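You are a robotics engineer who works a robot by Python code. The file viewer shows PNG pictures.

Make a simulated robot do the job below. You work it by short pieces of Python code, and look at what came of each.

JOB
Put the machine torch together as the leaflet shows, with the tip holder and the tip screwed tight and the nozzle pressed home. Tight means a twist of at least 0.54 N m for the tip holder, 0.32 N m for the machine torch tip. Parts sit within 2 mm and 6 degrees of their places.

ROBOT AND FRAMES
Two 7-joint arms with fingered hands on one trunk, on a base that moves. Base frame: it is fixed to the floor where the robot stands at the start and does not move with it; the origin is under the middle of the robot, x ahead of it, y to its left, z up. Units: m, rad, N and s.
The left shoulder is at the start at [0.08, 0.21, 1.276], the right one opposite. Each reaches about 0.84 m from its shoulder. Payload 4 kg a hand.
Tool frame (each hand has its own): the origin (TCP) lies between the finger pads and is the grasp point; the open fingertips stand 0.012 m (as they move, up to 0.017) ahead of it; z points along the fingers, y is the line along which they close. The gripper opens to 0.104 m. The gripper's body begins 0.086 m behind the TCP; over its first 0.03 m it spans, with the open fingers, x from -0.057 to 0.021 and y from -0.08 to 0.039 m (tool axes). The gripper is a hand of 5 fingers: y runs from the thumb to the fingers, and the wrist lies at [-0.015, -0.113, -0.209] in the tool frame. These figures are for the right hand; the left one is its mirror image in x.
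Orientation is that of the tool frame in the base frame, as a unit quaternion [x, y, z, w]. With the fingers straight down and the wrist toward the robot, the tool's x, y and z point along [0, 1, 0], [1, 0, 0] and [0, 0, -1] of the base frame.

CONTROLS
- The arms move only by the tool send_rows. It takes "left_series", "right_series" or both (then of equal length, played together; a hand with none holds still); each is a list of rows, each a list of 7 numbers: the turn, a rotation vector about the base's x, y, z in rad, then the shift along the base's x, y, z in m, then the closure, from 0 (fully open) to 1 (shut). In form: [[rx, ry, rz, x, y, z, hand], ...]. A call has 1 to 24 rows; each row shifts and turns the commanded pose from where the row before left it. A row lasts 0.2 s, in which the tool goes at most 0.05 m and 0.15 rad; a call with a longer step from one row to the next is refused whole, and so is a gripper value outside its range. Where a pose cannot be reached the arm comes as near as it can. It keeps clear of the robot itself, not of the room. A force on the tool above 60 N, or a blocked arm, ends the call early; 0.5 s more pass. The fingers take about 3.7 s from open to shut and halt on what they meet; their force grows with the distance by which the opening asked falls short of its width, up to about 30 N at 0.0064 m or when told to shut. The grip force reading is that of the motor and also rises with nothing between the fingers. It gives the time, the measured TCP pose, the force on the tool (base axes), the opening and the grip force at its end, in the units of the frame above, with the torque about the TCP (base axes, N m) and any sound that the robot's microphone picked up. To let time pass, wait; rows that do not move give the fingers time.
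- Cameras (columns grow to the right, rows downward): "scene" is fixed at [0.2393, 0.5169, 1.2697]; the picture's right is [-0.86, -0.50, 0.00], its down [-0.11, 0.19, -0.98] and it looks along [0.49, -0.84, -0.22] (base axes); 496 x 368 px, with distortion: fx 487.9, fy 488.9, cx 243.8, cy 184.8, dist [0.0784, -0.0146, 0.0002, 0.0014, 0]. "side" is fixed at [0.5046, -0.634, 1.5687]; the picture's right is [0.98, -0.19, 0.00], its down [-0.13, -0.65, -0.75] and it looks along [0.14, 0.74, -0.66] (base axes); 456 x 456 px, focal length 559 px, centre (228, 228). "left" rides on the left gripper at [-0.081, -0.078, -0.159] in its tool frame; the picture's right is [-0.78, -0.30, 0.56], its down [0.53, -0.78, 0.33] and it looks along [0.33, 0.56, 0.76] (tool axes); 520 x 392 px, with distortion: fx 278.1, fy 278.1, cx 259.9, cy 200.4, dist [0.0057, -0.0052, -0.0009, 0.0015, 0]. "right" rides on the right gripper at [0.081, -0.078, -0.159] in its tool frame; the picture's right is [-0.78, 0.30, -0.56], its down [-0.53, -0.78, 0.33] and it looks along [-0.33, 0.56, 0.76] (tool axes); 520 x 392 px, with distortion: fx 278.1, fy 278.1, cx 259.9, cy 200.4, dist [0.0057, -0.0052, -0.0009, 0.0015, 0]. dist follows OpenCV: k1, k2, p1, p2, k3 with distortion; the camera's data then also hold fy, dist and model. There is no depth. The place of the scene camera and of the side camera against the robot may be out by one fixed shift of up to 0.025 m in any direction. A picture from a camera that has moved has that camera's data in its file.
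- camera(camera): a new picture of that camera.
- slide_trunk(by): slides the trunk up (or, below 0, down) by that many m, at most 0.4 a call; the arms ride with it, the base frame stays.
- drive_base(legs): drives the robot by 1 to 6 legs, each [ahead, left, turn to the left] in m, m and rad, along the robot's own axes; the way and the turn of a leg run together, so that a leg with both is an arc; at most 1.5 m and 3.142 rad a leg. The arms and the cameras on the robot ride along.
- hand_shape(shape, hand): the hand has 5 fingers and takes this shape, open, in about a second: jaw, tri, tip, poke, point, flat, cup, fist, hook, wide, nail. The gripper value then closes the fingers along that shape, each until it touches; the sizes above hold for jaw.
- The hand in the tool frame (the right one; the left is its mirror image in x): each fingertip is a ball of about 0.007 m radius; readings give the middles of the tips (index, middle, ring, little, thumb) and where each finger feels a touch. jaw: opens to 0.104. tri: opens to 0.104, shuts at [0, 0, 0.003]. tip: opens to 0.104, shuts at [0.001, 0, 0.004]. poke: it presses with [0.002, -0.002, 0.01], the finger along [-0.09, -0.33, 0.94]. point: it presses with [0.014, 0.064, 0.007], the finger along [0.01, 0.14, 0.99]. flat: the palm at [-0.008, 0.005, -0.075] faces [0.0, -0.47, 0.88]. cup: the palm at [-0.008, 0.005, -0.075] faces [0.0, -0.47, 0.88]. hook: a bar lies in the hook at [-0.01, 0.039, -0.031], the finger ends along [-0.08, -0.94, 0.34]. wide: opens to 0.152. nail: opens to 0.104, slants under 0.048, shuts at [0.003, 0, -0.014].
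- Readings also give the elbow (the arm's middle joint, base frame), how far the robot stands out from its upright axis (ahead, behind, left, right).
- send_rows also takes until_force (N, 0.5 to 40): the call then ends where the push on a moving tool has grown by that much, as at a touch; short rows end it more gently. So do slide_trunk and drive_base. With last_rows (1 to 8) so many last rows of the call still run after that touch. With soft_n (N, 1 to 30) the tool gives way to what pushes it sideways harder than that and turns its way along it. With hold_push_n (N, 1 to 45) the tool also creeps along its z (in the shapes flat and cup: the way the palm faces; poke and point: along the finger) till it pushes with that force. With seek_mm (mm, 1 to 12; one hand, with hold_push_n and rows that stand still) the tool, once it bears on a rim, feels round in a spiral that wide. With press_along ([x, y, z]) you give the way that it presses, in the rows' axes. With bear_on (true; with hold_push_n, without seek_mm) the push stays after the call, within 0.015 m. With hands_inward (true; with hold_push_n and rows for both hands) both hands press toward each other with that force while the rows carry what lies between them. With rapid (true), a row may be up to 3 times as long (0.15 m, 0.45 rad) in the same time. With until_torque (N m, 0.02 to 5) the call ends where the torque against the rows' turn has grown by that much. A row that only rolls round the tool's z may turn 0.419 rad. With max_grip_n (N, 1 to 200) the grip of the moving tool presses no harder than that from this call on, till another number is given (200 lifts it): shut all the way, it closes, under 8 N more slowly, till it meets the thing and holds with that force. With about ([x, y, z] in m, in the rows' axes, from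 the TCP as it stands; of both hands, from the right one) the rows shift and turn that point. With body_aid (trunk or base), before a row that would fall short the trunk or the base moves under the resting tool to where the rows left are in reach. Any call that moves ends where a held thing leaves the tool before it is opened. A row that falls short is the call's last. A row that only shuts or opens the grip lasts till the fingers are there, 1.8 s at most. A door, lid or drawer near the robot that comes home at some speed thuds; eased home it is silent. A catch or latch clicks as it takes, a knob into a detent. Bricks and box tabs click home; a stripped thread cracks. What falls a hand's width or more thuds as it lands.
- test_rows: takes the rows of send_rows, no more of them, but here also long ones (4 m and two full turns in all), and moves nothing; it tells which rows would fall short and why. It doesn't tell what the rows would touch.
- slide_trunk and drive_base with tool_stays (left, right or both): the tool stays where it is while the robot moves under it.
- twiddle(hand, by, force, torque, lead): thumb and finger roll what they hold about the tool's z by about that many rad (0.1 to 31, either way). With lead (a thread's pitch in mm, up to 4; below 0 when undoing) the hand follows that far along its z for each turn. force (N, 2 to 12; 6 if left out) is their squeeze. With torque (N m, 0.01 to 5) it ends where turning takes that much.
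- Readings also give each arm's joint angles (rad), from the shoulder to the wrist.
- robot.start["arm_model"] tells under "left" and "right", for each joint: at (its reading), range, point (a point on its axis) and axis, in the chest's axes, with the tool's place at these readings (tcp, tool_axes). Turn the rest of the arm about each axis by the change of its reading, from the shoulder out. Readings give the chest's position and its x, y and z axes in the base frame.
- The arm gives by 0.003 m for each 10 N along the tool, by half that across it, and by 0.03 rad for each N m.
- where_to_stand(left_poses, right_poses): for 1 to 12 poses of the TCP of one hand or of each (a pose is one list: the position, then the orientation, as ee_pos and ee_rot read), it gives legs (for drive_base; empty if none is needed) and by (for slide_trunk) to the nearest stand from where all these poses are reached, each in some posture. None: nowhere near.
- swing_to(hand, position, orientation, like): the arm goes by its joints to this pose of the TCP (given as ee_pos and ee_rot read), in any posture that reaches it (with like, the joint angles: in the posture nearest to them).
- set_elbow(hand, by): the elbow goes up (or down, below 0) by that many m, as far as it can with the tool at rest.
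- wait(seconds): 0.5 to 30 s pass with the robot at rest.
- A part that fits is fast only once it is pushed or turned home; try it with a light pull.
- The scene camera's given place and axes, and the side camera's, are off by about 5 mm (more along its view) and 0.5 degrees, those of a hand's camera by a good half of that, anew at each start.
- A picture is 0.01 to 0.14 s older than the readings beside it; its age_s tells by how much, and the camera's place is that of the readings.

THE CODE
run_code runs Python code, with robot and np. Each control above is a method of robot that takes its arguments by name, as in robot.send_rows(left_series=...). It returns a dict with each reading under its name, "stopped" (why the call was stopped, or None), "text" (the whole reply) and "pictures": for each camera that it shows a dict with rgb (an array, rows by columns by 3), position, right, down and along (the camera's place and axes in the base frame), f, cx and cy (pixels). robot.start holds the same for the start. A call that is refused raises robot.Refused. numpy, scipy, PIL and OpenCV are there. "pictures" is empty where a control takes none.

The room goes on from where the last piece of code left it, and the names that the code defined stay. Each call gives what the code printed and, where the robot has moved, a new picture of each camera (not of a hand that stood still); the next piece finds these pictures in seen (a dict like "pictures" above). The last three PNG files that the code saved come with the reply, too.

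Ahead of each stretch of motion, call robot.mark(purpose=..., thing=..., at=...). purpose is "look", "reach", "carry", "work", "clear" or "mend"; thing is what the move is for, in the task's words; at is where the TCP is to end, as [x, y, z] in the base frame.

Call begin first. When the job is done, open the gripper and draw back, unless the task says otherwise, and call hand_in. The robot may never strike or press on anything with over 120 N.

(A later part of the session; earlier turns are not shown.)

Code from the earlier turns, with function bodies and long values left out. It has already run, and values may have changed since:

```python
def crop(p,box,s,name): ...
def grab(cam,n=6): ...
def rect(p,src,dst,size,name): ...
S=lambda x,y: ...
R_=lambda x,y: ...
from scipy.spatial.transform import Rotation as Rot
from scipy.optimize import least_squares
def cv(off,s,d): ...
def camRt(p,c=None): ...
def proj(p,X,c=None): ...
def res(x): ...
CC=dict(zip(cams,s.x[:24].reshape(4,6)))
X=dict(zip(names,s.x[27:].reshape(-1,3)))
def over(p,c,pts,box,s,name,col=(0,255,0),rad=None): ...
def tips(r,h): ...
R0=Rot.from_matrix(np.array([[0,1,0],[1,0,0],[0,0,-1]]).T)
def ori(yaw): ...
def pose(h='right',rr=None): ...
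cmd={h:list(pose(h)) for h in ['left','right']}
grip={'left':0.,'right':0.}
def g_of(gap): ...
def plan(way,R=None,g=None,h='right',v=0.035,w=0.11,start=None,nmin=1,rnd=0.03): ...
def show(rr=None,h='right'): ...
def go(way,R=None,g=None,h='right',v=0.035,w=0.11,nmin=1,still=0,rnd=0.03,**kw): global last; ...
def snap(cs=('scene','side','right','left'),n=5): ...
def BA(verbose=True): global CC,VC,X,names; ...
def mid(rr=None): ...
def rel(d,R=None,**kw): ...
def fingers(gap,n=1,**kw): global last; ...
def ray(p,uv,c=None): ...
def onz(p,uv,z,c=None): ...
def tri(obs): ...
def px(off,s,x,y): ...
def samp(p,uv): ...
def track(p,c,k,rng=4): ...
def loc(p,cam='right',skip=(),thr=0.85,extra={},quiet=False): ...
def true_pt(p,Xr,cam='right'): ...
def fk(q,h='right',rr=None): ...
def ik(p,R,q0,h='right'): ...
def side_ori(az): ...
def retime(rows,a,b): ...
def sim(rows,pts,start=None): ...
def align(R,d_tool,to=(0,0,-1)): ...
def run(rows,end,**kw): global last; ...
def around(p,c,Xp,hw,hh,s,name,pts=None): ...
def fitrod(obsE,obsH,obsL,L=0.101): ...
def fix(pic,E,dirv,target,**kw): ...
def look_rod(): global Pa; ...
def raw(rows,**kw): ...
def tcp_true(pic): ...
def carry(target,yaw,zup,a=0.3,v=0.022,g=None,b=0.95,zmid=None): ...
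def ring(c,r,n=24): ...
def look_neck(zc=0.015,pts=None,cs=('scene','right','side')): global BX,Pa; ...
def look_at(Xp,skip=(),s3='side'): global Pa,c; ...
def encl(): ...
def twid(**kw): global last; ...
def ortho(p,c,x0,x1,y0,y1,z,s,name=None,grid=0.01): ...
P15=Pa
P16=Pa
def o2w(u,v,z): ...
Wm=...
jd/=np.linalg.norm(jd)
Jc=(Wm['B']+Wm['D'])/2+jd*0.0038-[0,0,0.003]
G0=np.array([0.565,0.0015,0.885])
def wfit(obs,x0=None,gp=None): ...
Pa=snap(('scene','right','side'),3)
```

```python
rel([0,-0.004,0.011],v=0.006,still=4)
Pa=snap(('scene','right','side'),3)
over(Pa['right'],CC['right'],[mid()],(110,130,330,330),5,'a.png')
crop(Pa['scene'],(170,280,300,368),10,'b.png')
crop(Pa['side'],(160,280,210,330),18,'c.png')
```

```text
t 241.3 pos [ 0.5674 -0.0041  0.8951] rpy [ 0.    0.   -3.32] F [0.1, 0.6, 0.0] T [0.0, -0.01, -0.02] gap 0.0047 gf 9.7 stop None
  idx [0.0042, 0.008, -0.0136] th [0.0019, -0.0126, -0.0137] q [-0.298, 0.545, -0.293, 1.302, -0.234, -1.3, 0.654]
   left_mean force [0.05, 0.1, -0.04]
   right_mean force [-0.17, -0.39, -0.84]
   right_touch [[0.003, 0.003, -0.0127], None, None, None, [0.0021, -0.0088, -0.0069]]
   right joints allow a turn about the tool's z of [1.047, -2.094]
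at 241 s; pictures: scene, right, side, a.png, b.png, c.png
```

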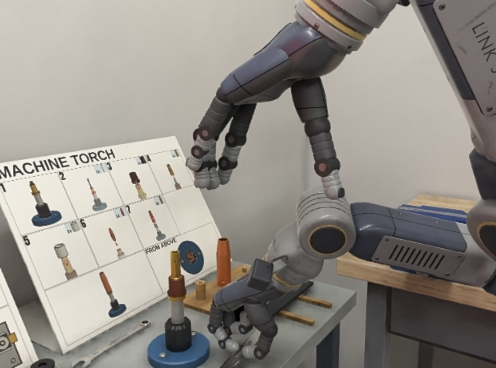

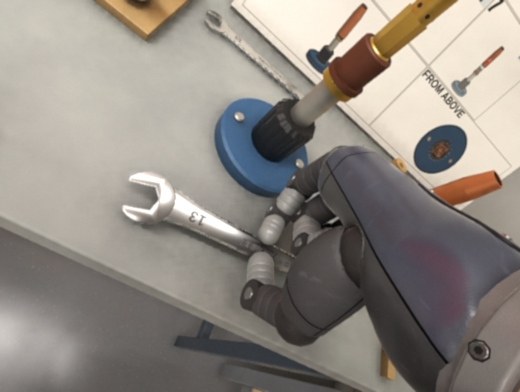

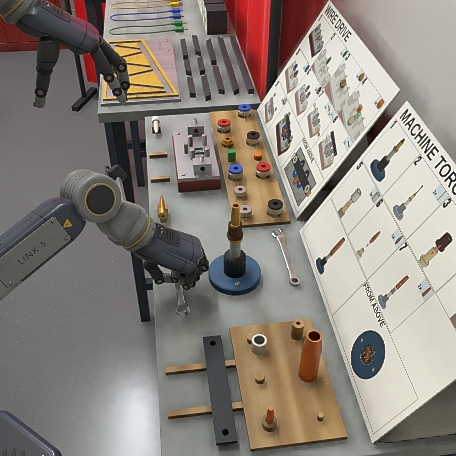

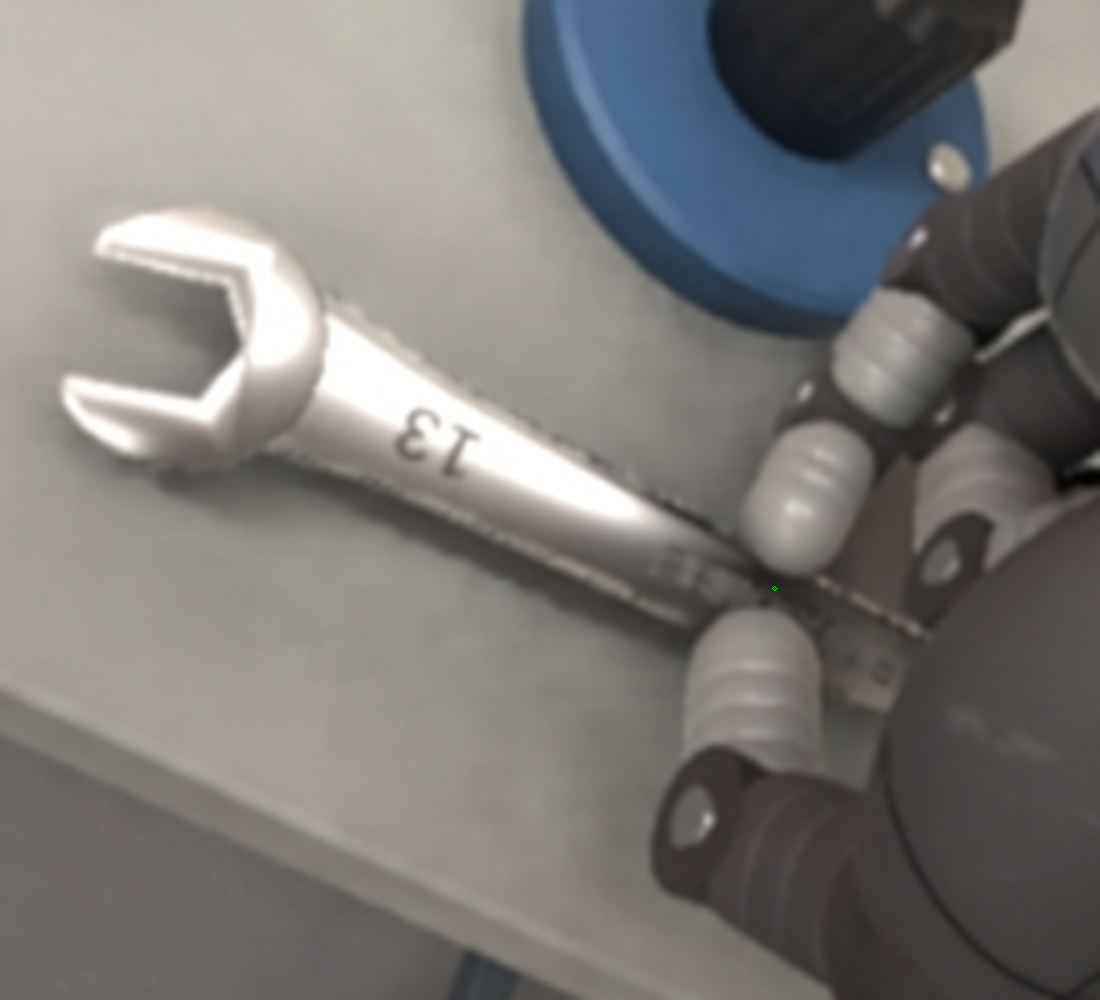

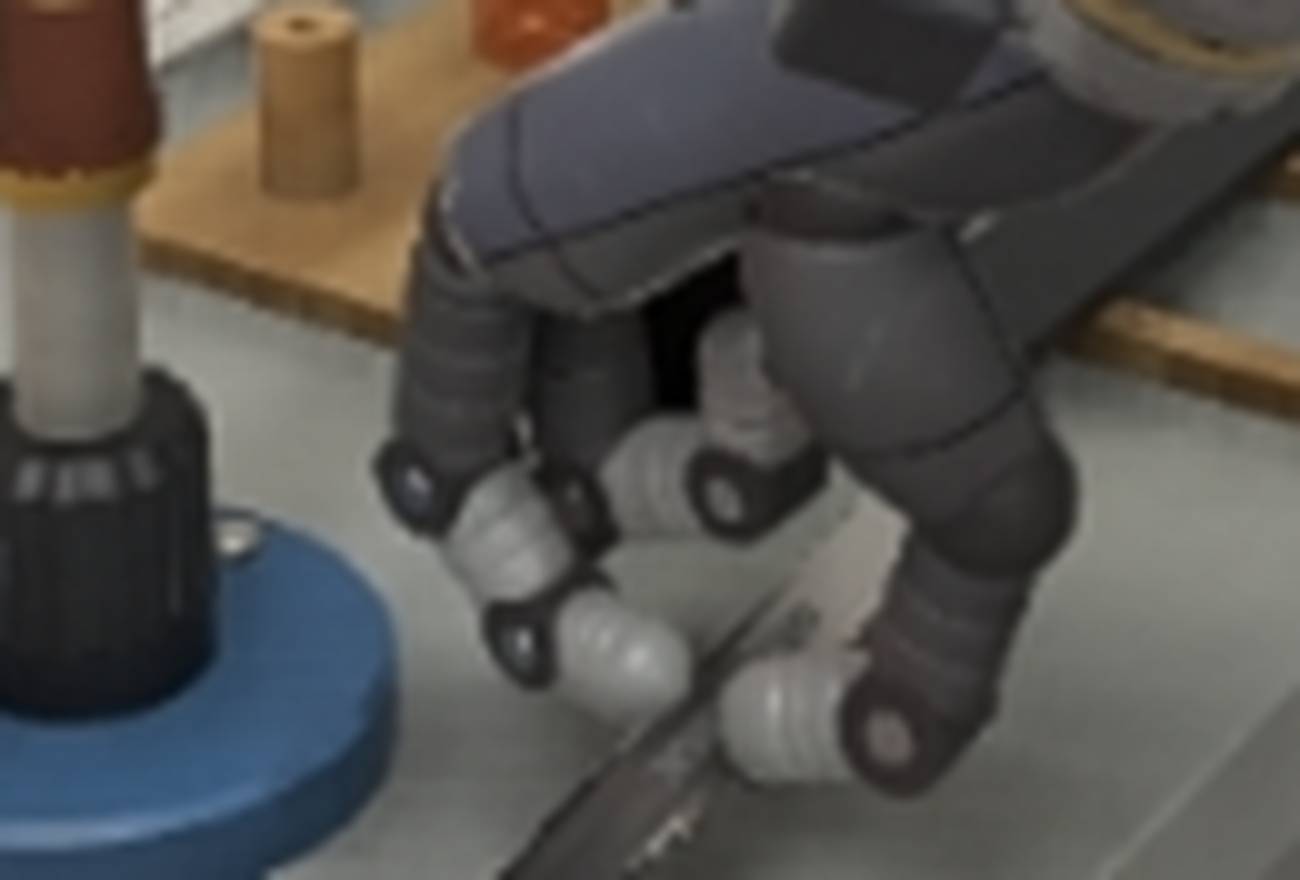

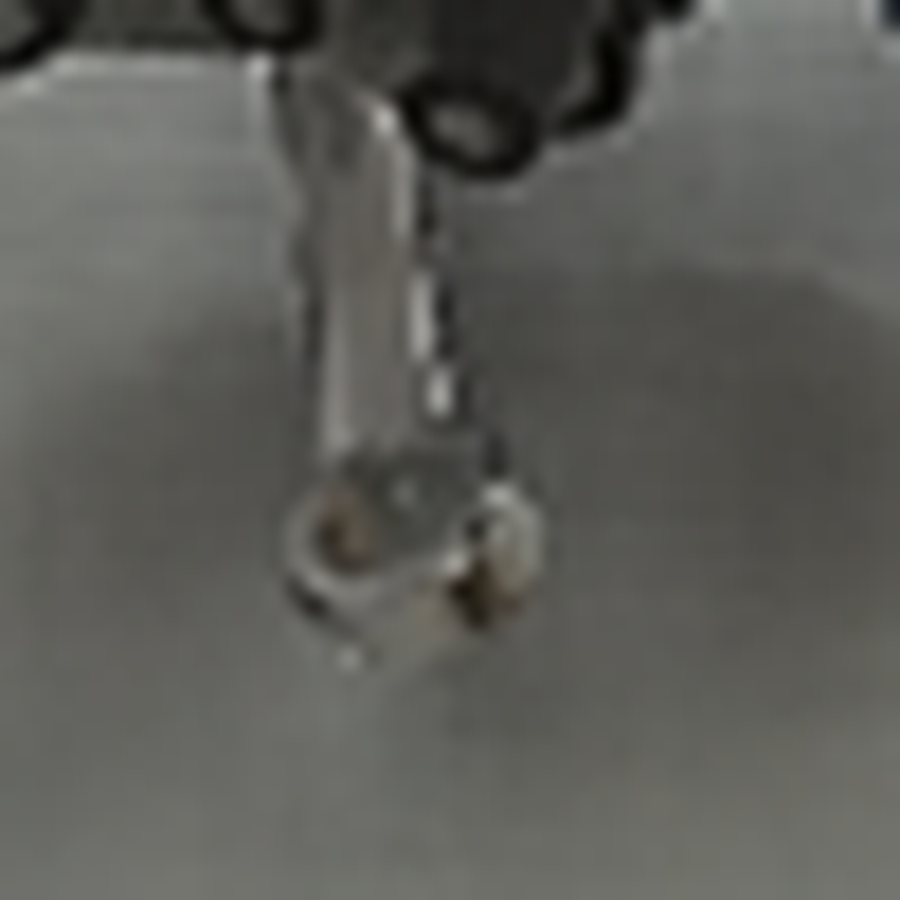

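```python
P17=Pa
last=robot.wait(seconds=2.5); show()
Pa=snap(('scene','right','side'),3)
over(Pa['right'],CC['right'],[mid()],(110,130,330,330),5,'a.png')
d=np.clip(128+3*(Pa['right']['f32']-P17['right']['f32']),0,255).astype(np.uint8); crop(d,(110,130,330,330),5,'b.png')
crop(Pa['side'],(160,280,210,330),18,'c.png')
```

```text
t 243.8 pos [ 0.5674 -0.0041  0.895 ] rpy [ 0.    0.   -3.32] F [0.0, -0.3, -1.2] T [-0.02, 0.0, 0.0] gap 0.0039 gf 9.9 stop None
  idx [0.004, 0.0084, -0.0132] th [0.0019, -0.0126, -0.0137] q [-0.298, 0.543, -0.293, 1.3, -0.234, -1.3, 0.653]
   left_mean force [0.0, -0.01, -0.07]
   right_mean force [0.01, -0.02, -0.92]
   right_touch [[0.0032, 0.0039, -0.0115], None, None, None, [0.0017, -0.0078, -0.0075]]
at 244 s; pictures: scene, side, a.png, b.png, c.png
```

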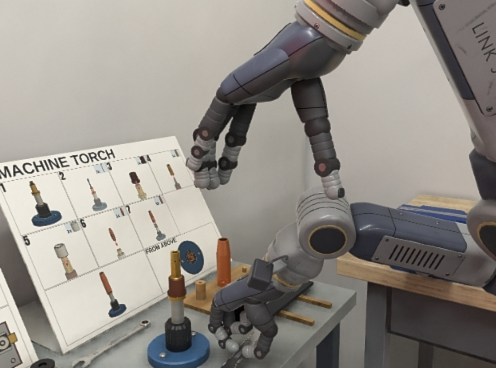

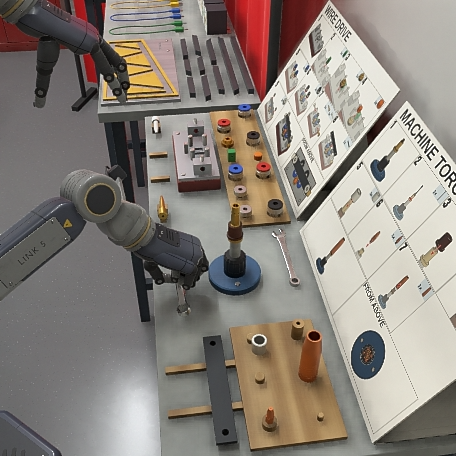

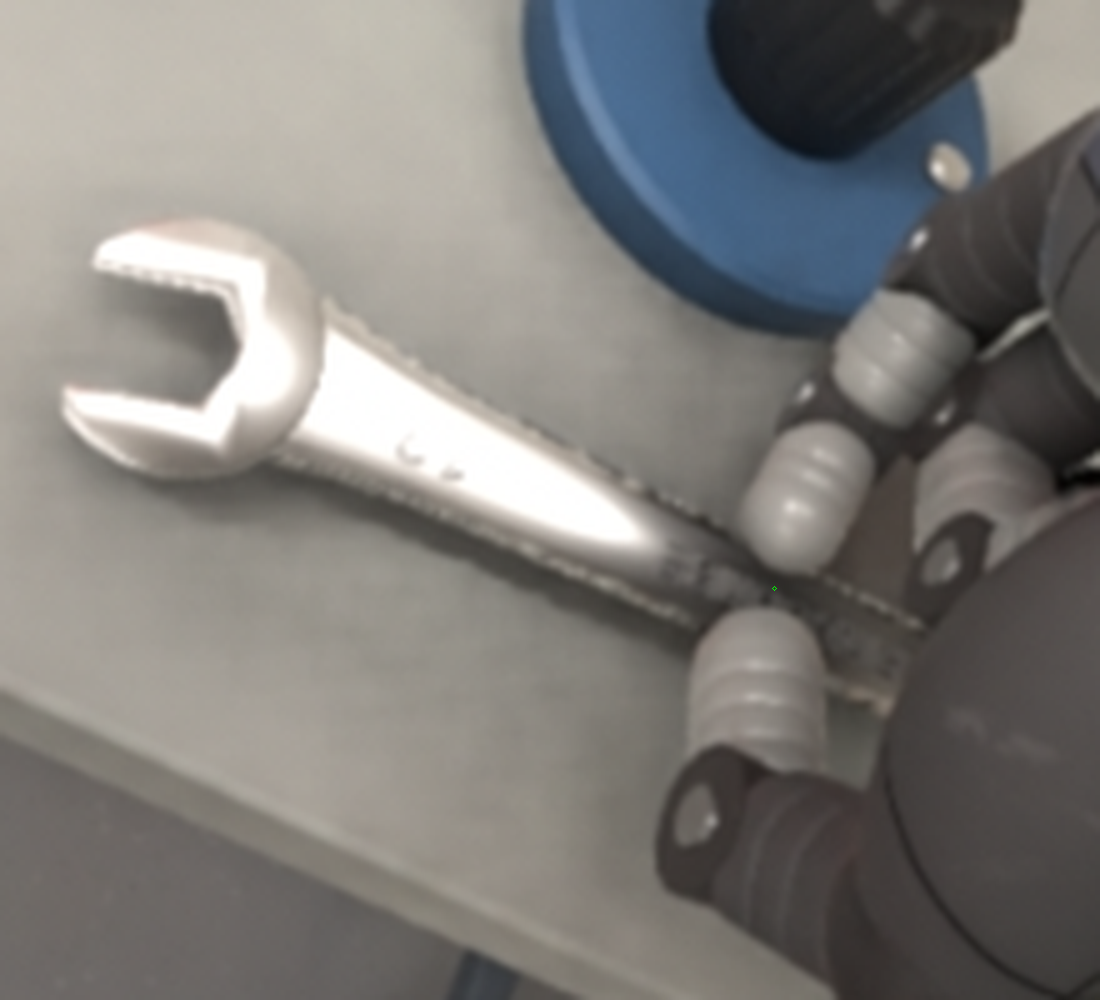

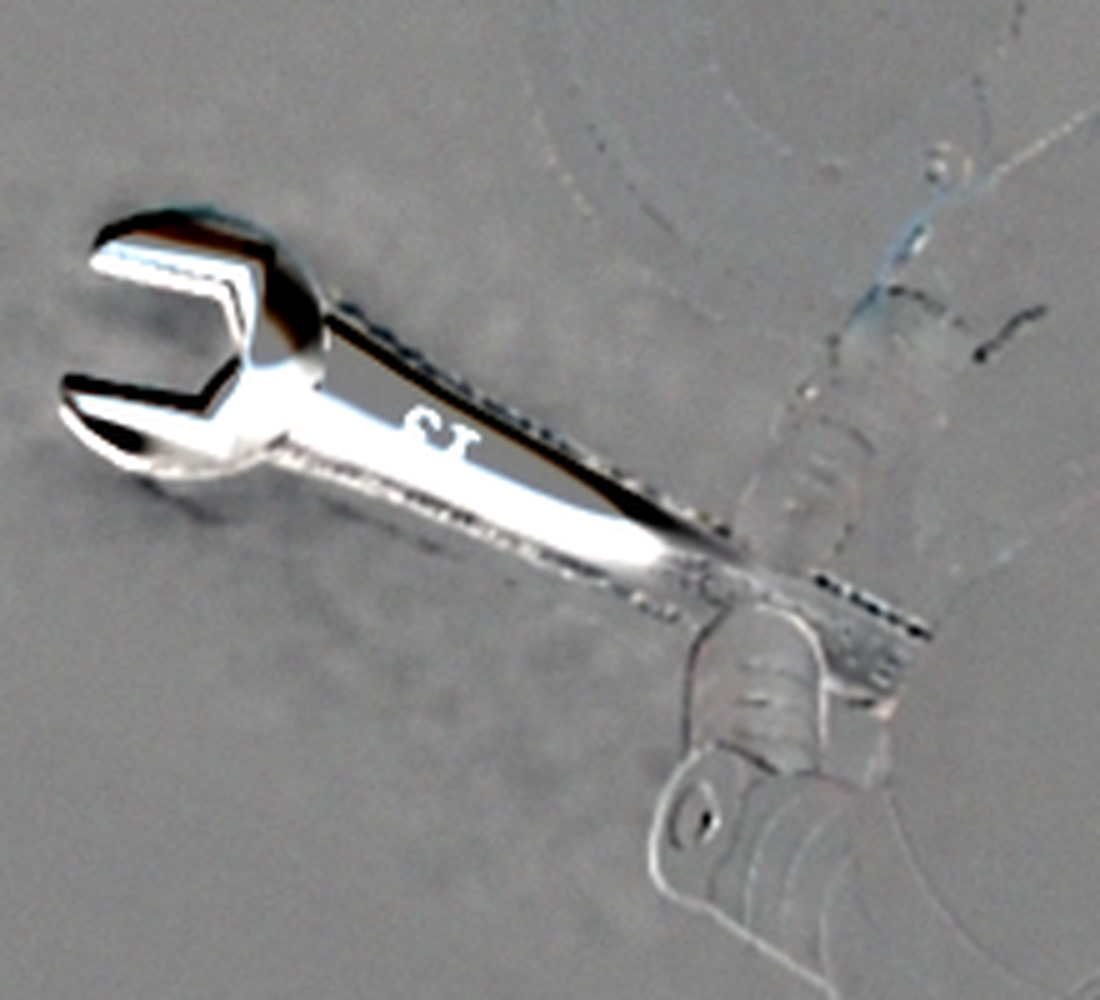

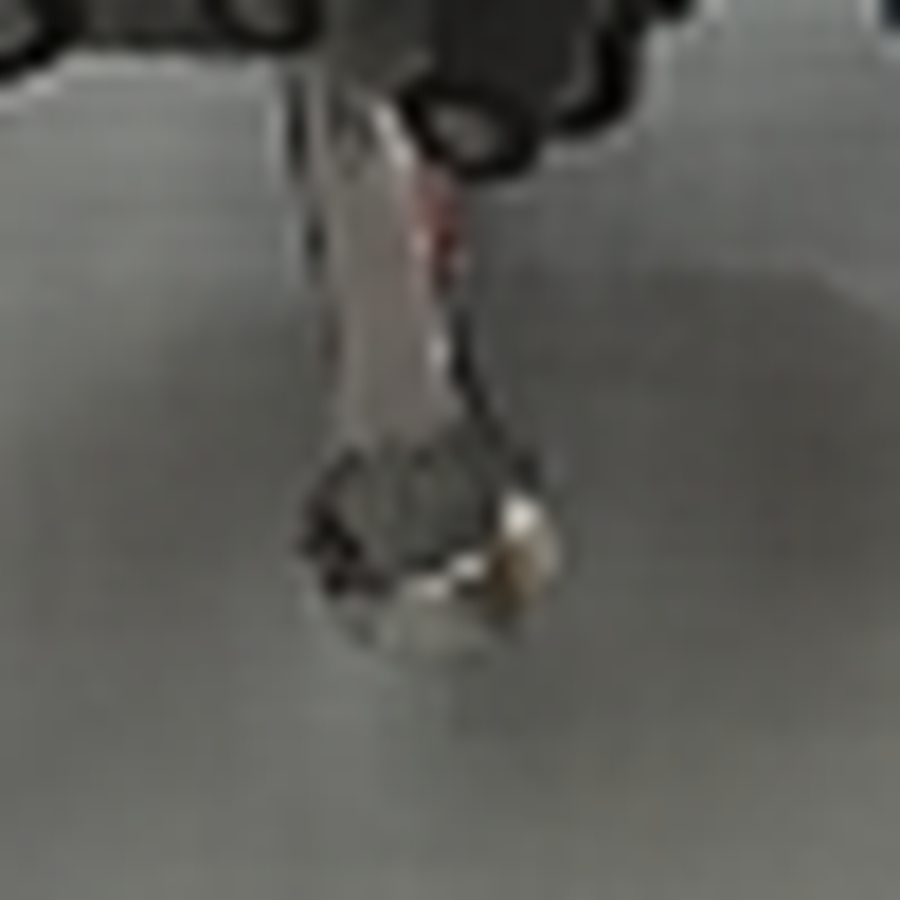

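```python
robot.mark(purpose='mend',thing='13 mm wrench',at=[0.566,0.001,0.873])
def tilted(yaw,a): return Rot.from_euler('z',yaw,degrees=True)*Rot.from_euler('y',-a,degrees=True)*R0
rel([0.001,0.003,-0.0195],tilted(-3.4,4),v=0.007)
fingers(0.021)
rel([-0.0012,0.002,0],still=5,hold_push_n=5)
Pa=snap(('scene','right','side'),3)
over(Pa['right'],CC['right'],[mid()],(110,130,330,330),5,'a.png')
crop(Pa['scene'],(190,290,300,368),11,'b.png')
```

```text
t 245.1 pos [ 0.5669 -0.0023  0.8762] rpy [ 0.12 -3.89 -3.49] F [-0.2, 0.1, 0.9] T [0.07, 0.05, -0.02] gap 0.0046 gf 10.4 stop None
  idx [0.003, 0.01, -0.0129] th [0.002, -0.0124, -0.0163] q [-0.305, 0.485, -0.312, 1.292, -0.307, -1.192, 0.721]
   right_touch [[0.002, 0.0058, -0.0083], None, None, None, [-0.0012, -0.0068, -0.0081]]
   right joints allow a turn about the tool's z of [1.047, -2.269]
t 246.6 pos [ 0.567  -0.0027  0.876 ] rpy [ 0.12 -3.89 -3.49] F [-0.1, -0.6, -0.6] T [-0.01, 0.01, -0.02] gap 0.021 gf 0.0 stop None
  idx [0.0021, 0.0177, -0.0131] th [0.0021, -0.0186, -0.0147] q [-0.305, 0.483, -0.312, 1.292, -0.309, -1.192, 0.719]
   left_mean force [-0.16, 0.06, 0.08]
   right_mean force [-0.07, -0.04, 0.3]
   right joints allow a turn about the tool's z of [1.047, -2.269]
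t 248.2 pos [0.5661 0.0018 0.8742] rpy [ 0.12 -4.05 -3.41] F [-0.6, -0.7, 5.8] T [0.01, 0.13, 0.05] gap 0.0215 gf 0.0 stop None
  idx [0.0021, 0.0177, -0.0131] th [0.0021, -0.0186, -0.0147] q [-0.311, 0.485, -0.314, 1.281, -0.311, -1.183, 0.728]
   left_mean force [-0.1, 0.06, -0.15]
   right_mean force [-0.74, -0.61, 4.68]
   right_touch [None, None, None, None, [-0.0003, -0.0197, -0.0078]]
   right joints allow a turn about the tool's z of [1.047, -2.269]
at 248 s; pictures: scene, right, side, a.png, b.png
```

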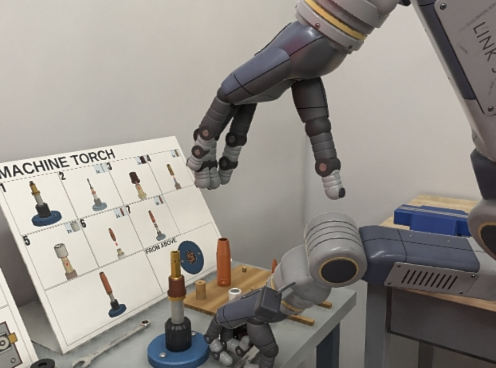

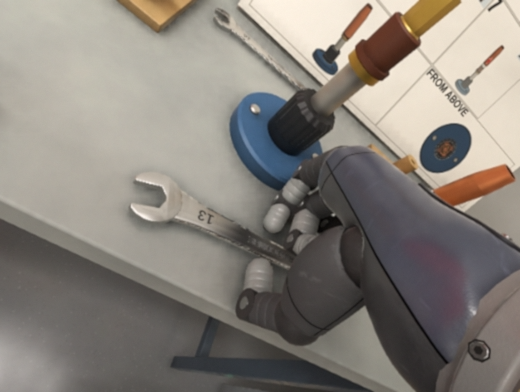

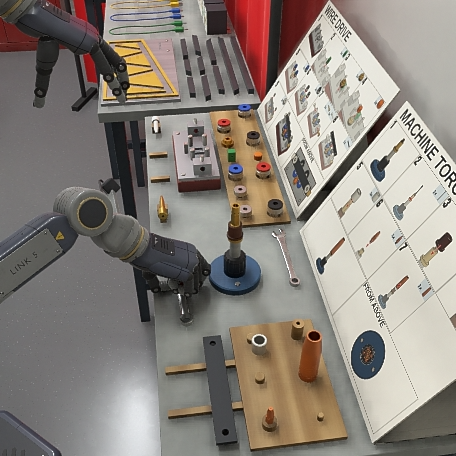

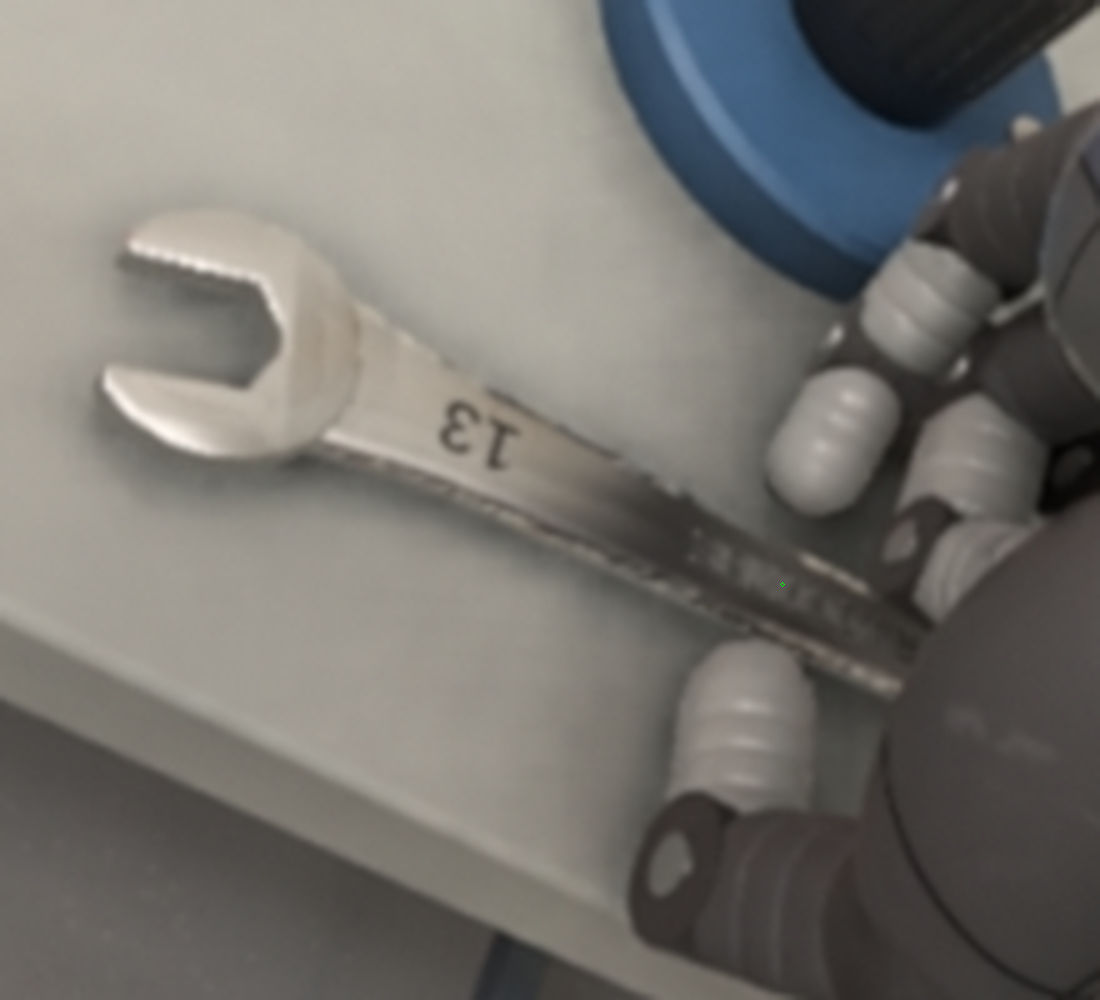

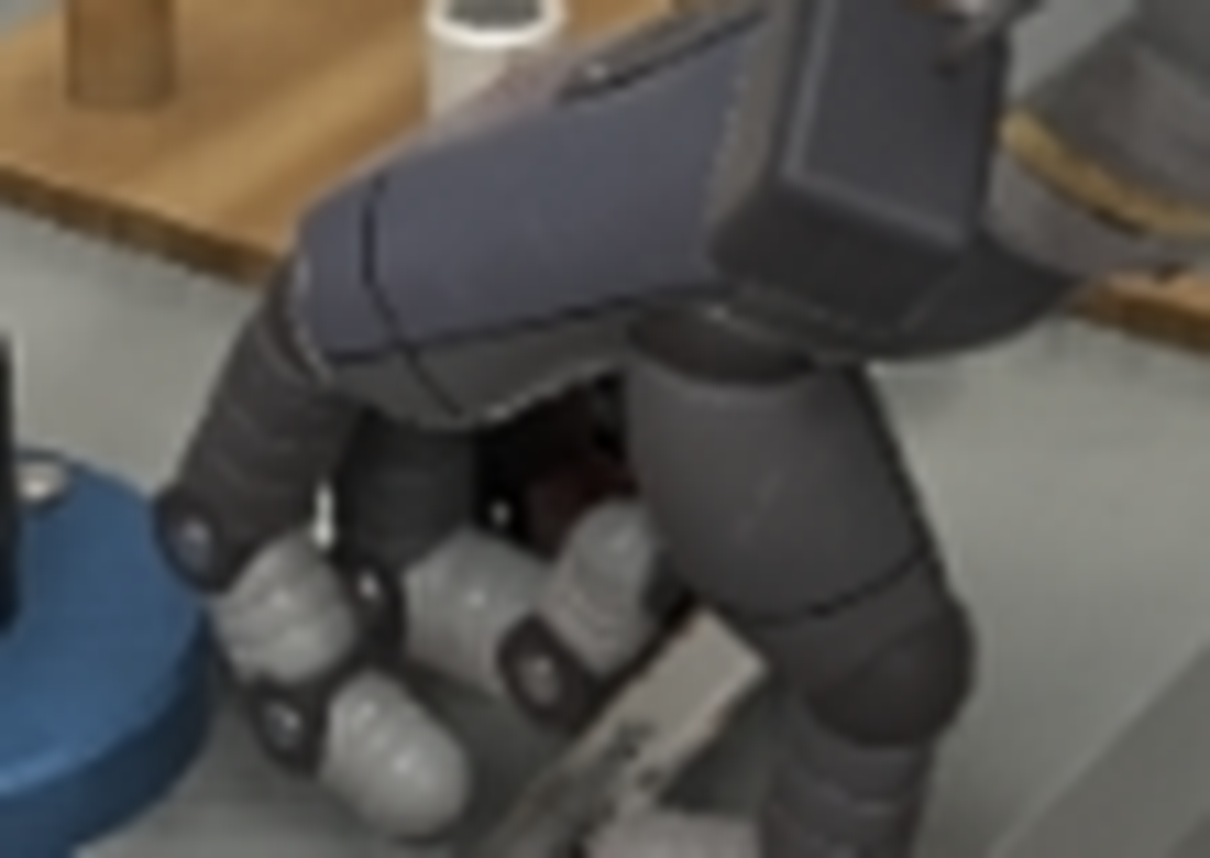

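```python
P18=Pa
rel([0,0,0],g=1.0,still=8,hold_push_n=5,max_grip_n=8)
W13=pose()
Pa=snap(('right',),3); over(Pa['right'],CC['right'],[mid()],(110,130,330,330),5,'c.png')
robot.mark(purpose='carry',thing='13 mm wrench',at=[0.693,-0.06,1.0])
rel([0,-0.004,0.02],v=0.007,still=5)
Pa=snap(('scene','right','side'),3)
over(Pa['right'],CC['right'],[mid()],(110,130,330,330),5,'a.png')
crop(Pa['side'],(160,280,210,330),18,'b.png')
```

```text
t 250.8 pos [0.5673 0.0014 0.8712] rpy [ 0.29 -4.21 -3.5 ] F [-1.2, 0.1, 4.7] T [0.02, 0.01, 0.01] gap 0.0088 gf 4.8 stop None
  idx [0.0041, 0.0104, -0.0145] th [0.0033, -0.0131, -0.0161] q [-0.311, 0.483, -0.314, 1.279, -0.312, -1.18, 0.731]
   left_mean force [0.18, -0.13, 0.25]
   right_mean force [-0.3, -0.63, 4.88]
   right_touch [[0.0035, 0.0062, -0.0105], None, None, None, [0.0027, -0.0074, -0.012]]
   right joints allow a turn about the tool's z of [1.047, -2.269]
t 252.7 pos [ 0.5672 -0.0033  0.8907] rpy [ 0.21 -4.13 -3.49] F [0.2, -0.2, -0.3] T [0.01, 0.02, 0.01] gap 0.0052 gf 8.4 stop None
  idx [0.004, 0.0082, -0.0142] th [0.0022, -0.0142, -0.0143] q [-0.304, 0.496, -0.309, 1.328, -0.298, -1.234, 0.698]
   left_mean force [0.13, -0.03, 0.02]
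   right_mean force [-0.06, -0.03, -0.58]
   right_touch [[0.0043, 0.0033, -0.012], None, None, None, [0.0037, -0.0094, -0.0072]]
   right joints allow a turn about the tool's z of [1.047, -2.269]
at 253 s; pictures: scene, right, side, c.png, a.png, b.png
```

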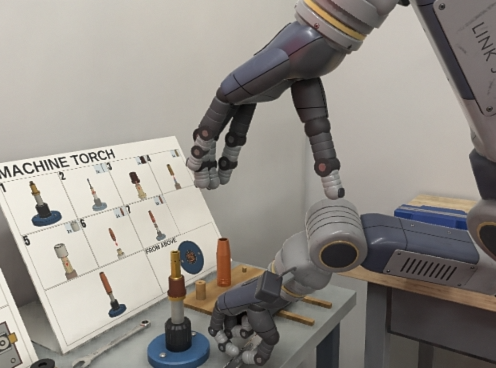

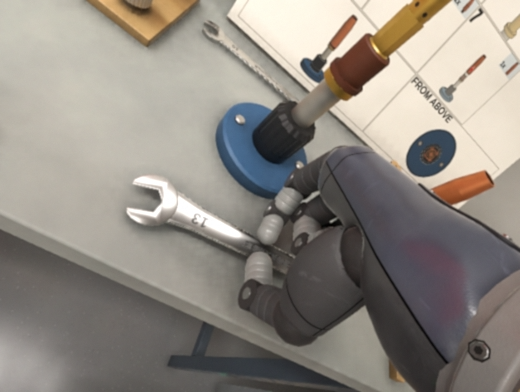

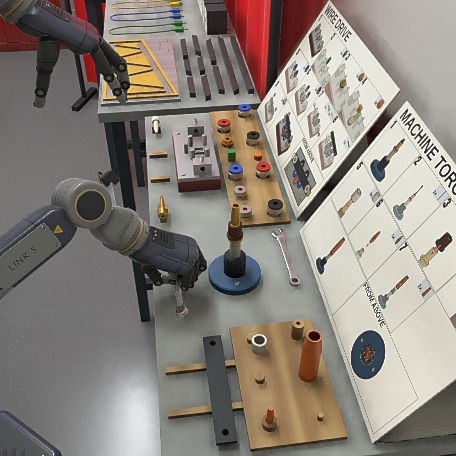

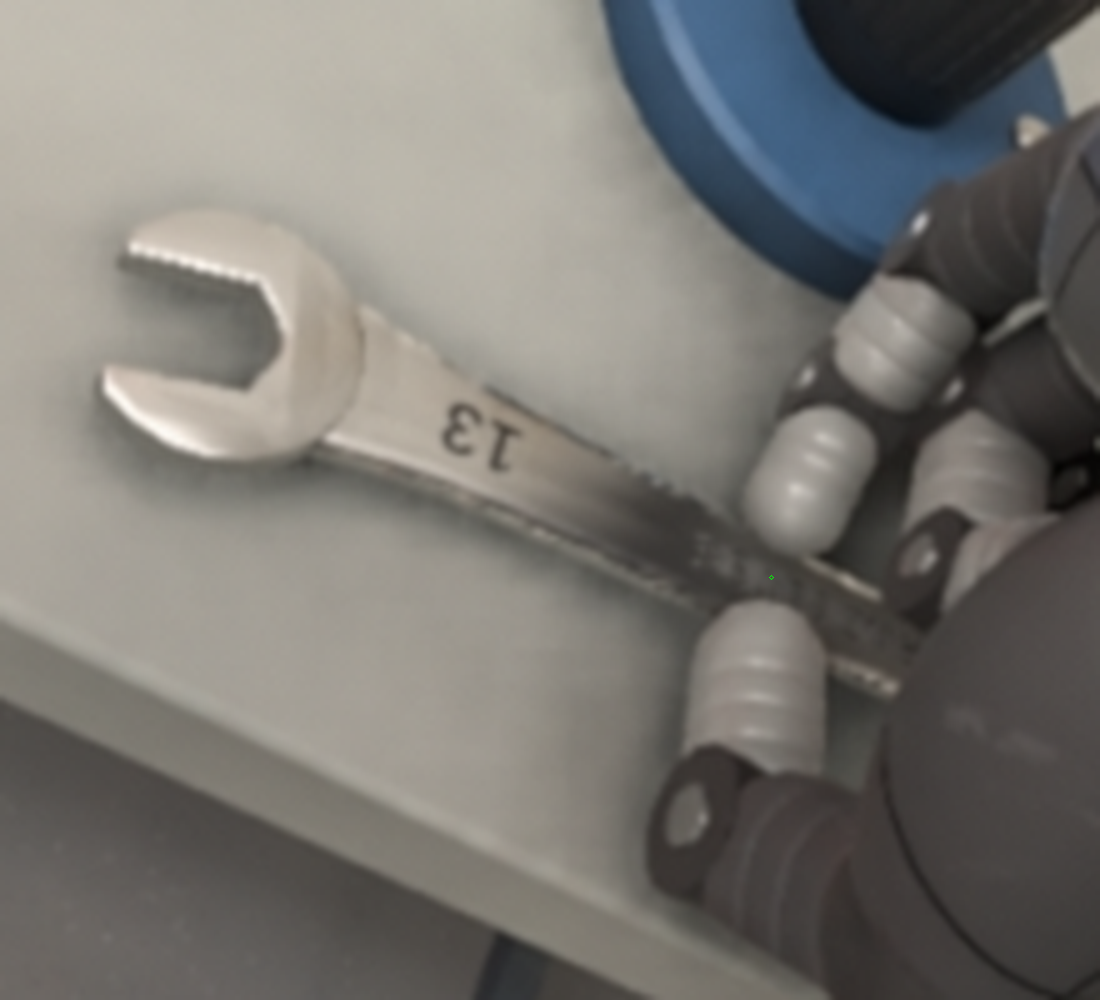

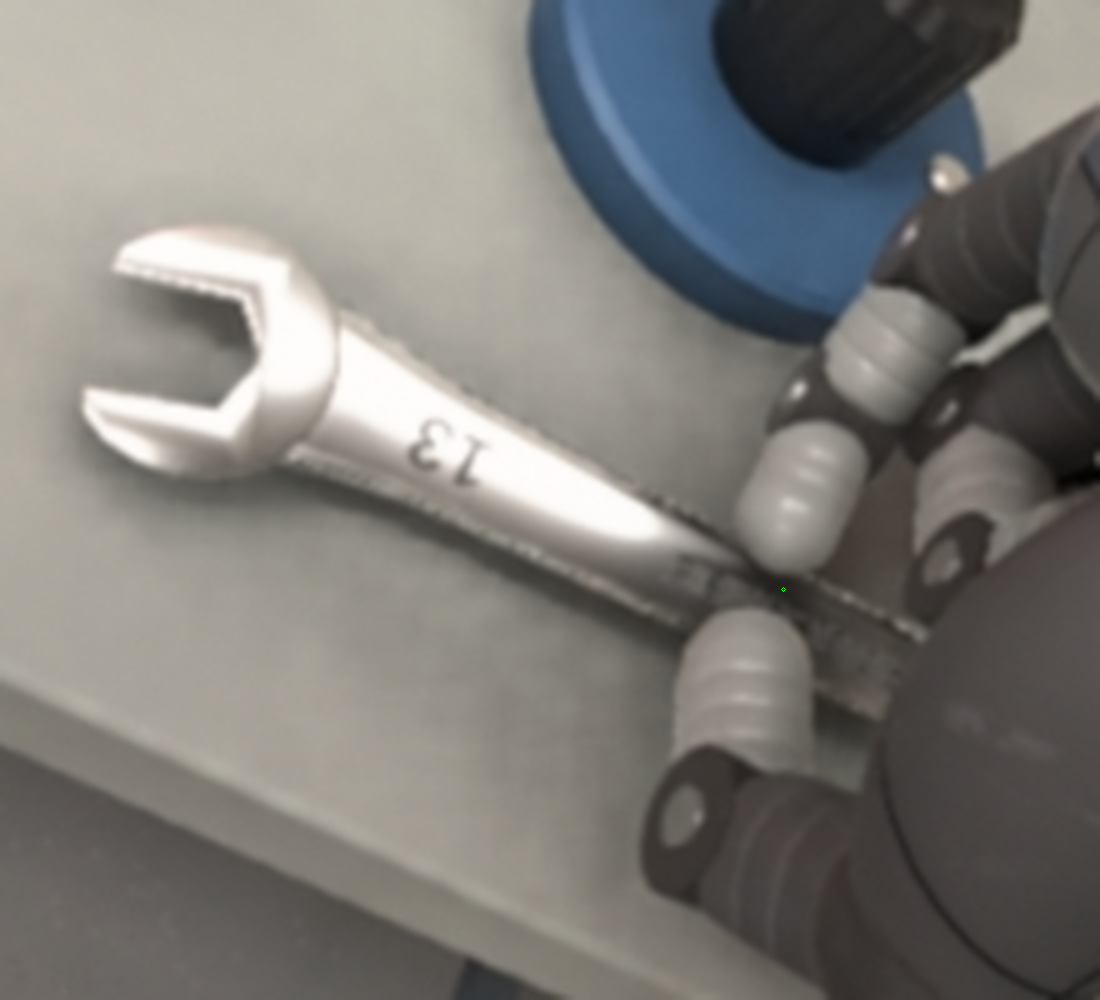

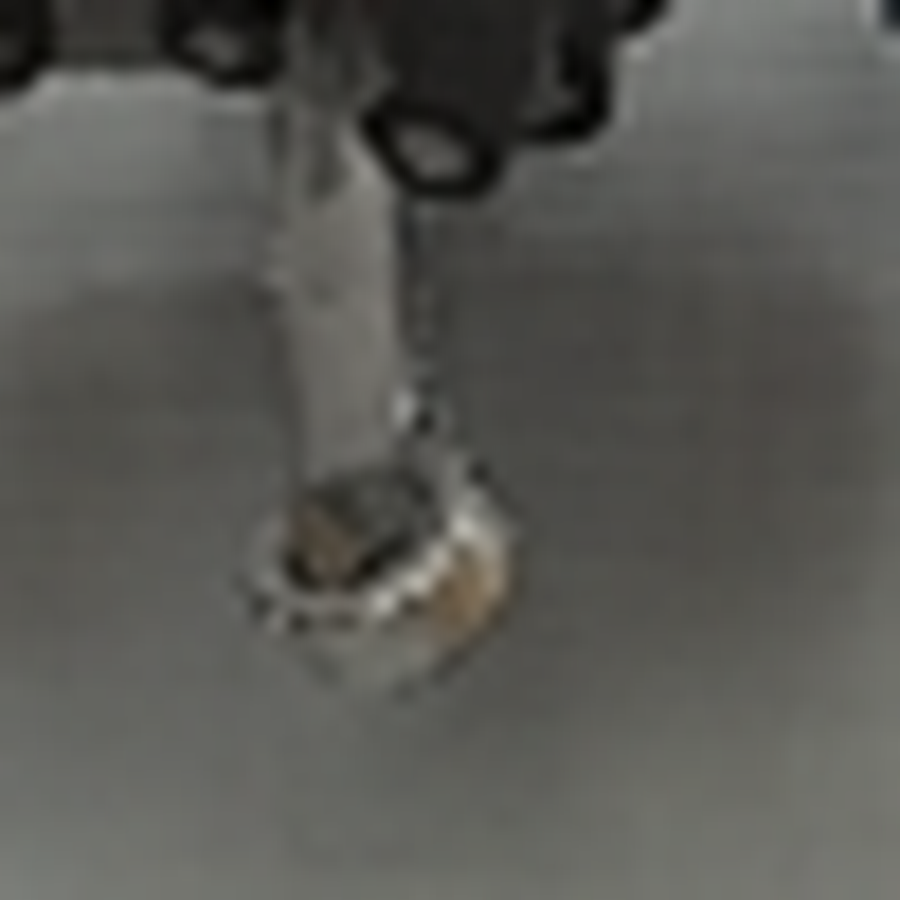

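```python
import inspect
print(cmd['right'][0],cmd['right'][1].as_quat(),grip)
print(last['text'])
```

```text
[ 0.5673 -0.0026  0.8912] [0.7278 0.6848 0.027  0.025 ] {'left': 0.0, 'right': 1.0}
t: 252.7
left_ee_pos: [0.4525, 0.1227, 1.179]
left_ee_rot: [0.708, 0.707, 0.0, -0.002]
left_ft_force: [-0.2, -0.1, 0.1]
left_mean force: [0.13, -0.03, 0.02]
left_torque: [0.02, 0.0, 0.0]
left_finger_gap: 0.1036
left_finger_force: 0.1
left_shape: jaw
left_fingertips: [[-0.0063, 0.0573, 0.0032], [0.0109, 0.0587, 0.0041], [0.0283, 0.0601, -0.0003], [0.0425, 0.0571, -0.0187], [-0.0006, -0.0595, 0.0024]]
left_joint angles: [-0.885, 1.161, 0.679, 2.009, -0.934, -2.011, -0.513]
left_elbow: [0.2401, -0.0057, 1.1428]
right_ee_pos: [0.5672, -0.0033, 0.8907]
right_ee_rot: [0.728, 0.685, 0.026, 0.025]
right_ft_force: [0.2, -0.2, -0.3]
right_mean force: [-0.06, -0.03, -0.58]
right_torque: [0.01, 0.02, 0.01]
right_finger_gap: 0.0052
right_finger_force: 8.4
right_shape: nail
right_fingertips: [[0.004, 0.0082, -0.0142], [-0.0086, -0.0018, -0.059], [-0.0248, -0.0054, -0.0655], [-0.0361, -0.0062, -0.0699], [0.0022, -0.0142, -0.0143]]
right_touch: [[0.0043, 0.0033, -0.012], -, -, -, [0.0037, -0.0094, -0.0072]]
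right_joint angles: [-0.304, 0.496, -0.309, 1.328, -0.298, -1.234, 0.698]
right_elbow: [0.203, -0.178, 1.0022]
right joints allow a turn about the tool's z of: [1.047, -2.269]
trunk travel left (down, up): [-0.653, 0.187]
robot x, y, heading: [-0.0027, -0.0013, -0.001]
stands out: [0.617, 0.27, 0.301, 0.291]
chest position: [0.0031, 0.0001, 1.2773]
chest axes: [[1.0, 0.0, -0.0026], [0.0, 1.0, 0.0002], [0.0026, -0.0002, 1.0]]
at 253 s; pictures: none, as the robot has not moved
```

```python
P=snap(('scene','side','right'),n=4)
from PIL import Image
Image.fromarray(np.clip(P['right']['rgb'],0,255).astype(np.uint8)).resize((1040,784),Image.LANCZOS).save('a.png')
print(around(P['scene'],CC['scene'],np.array([0.565,0.0,0.895]),70,45,7,'b.png'))
print(around(P['side'],CC['side'],np.array([0.565,0.0,0.895]),50,60,8,'c.png'))
print(Wm,Jc,jd,G0)
```

```text
b.png (169, 316, 309, 406) 7
(169, 316, 309, 406)
c.png (128, 222, 228, 342) 8
(128, 222, 228, 342)
{'A': array([0.5721, 0.0921, 0.887 ]), 'B': array([0.5743, 0.0785, 0.887 ]), 'C': array([0.5686, 0.0733, 0.887 ]), 'D': array([0.5616, 0.0756, 0.887 ]), 'E': array([0.5581, 0.089 , 0.887 ]), 'T': array([0.5676, 0.0489, 0.8862]), 'Rg': array([ 0.5599, -0.0697,  0.8921])} [0.5671 0.0807 0.884 ] [-0.205   0.9788  0.    ] [0.565  0.0015 0.885 ]
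at 253 s; pictures: a.png, b.png, c.png
```

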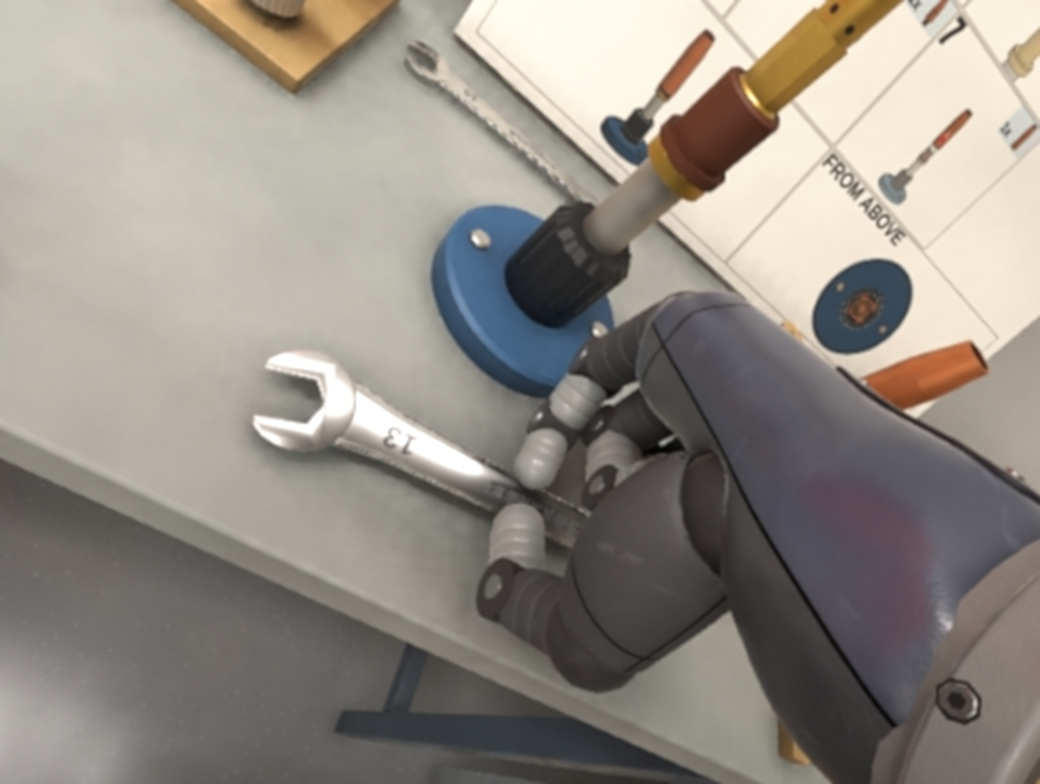

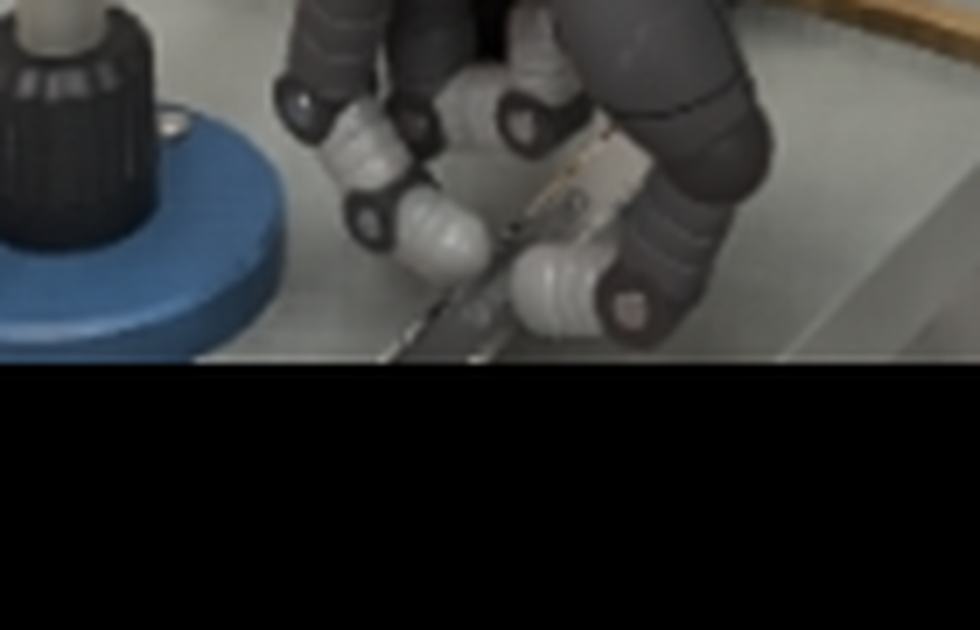

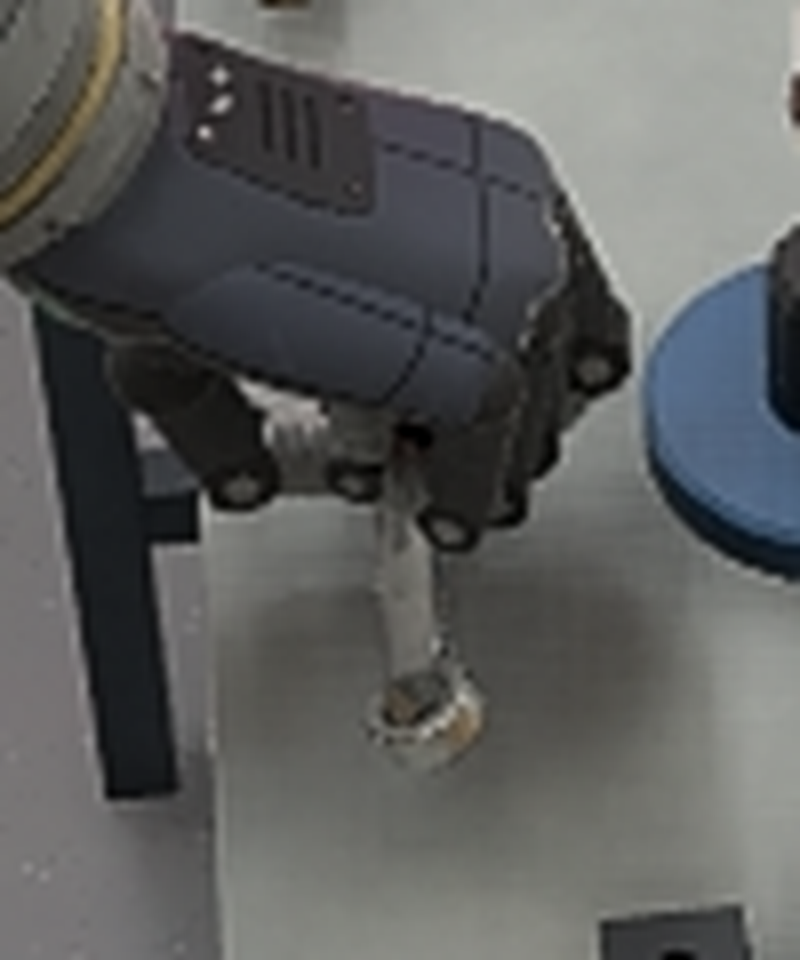

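```python
p=cmd['right'][0]
robot.mark(purpose='mend',thing='13 mm wrench',at=[float(p[0]),float(p[1]),0.875])
raw([[0,0,0,0,0,-0.004]]*3+[[0,0,0,0,0,-0.002]]*2+[[0,0,0,0,0,-0.001]]+[[0]*6]*2,until_force=4)
P=snap(('scene','side','right'),n=3)
Image.fromarray(np.clip(P['right']['rgb'],0,255).astype(np.uint8)).resize((1040,784),Image.LANCZOS).save('a.png')
print(around(P['scene'],CC['scene'],np.array([0.565,0.0,0.91]),50,30,10,'b.png'))
```

```text
t 254.5 pos [ 0.567  -0.0042  0.8756] rpy [ 0.13 -4.05 -3.57] F [0.7, 0.3, -0.8] T [0.02, 0.03, -0.01] gap 0.0045 gf 8.5 stop stopped in row 6 (right hand): the force on the tool changed by as much as was asked; the commanded pose now lies on the row's line, as far along as the tool got
  idx [0.004, 0.0097, -0.0115] th [0.0033, -0.0128, -0.0161] q [-0.304, 0.48, -0.309, 1.297, -0.307, -1.19, 0.712]
   right_touch [[0.0038, 0.0059, -0.0079], None, None, None, [0.0025, -0.0084, -0.0077]]
   right joints allow a turn about the tool's z of [1.047, -2.269]
   stopped in row 6 (right hand) the force on the tool changed by as much as was asked; the commanded pose now lies on the row's line, as far along as the tool got
b.png (188, 321, 288, 381) 10
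(188, 321, 288, 381)
at 255 s; pictures: scene, right, side, a.png, b.png
```

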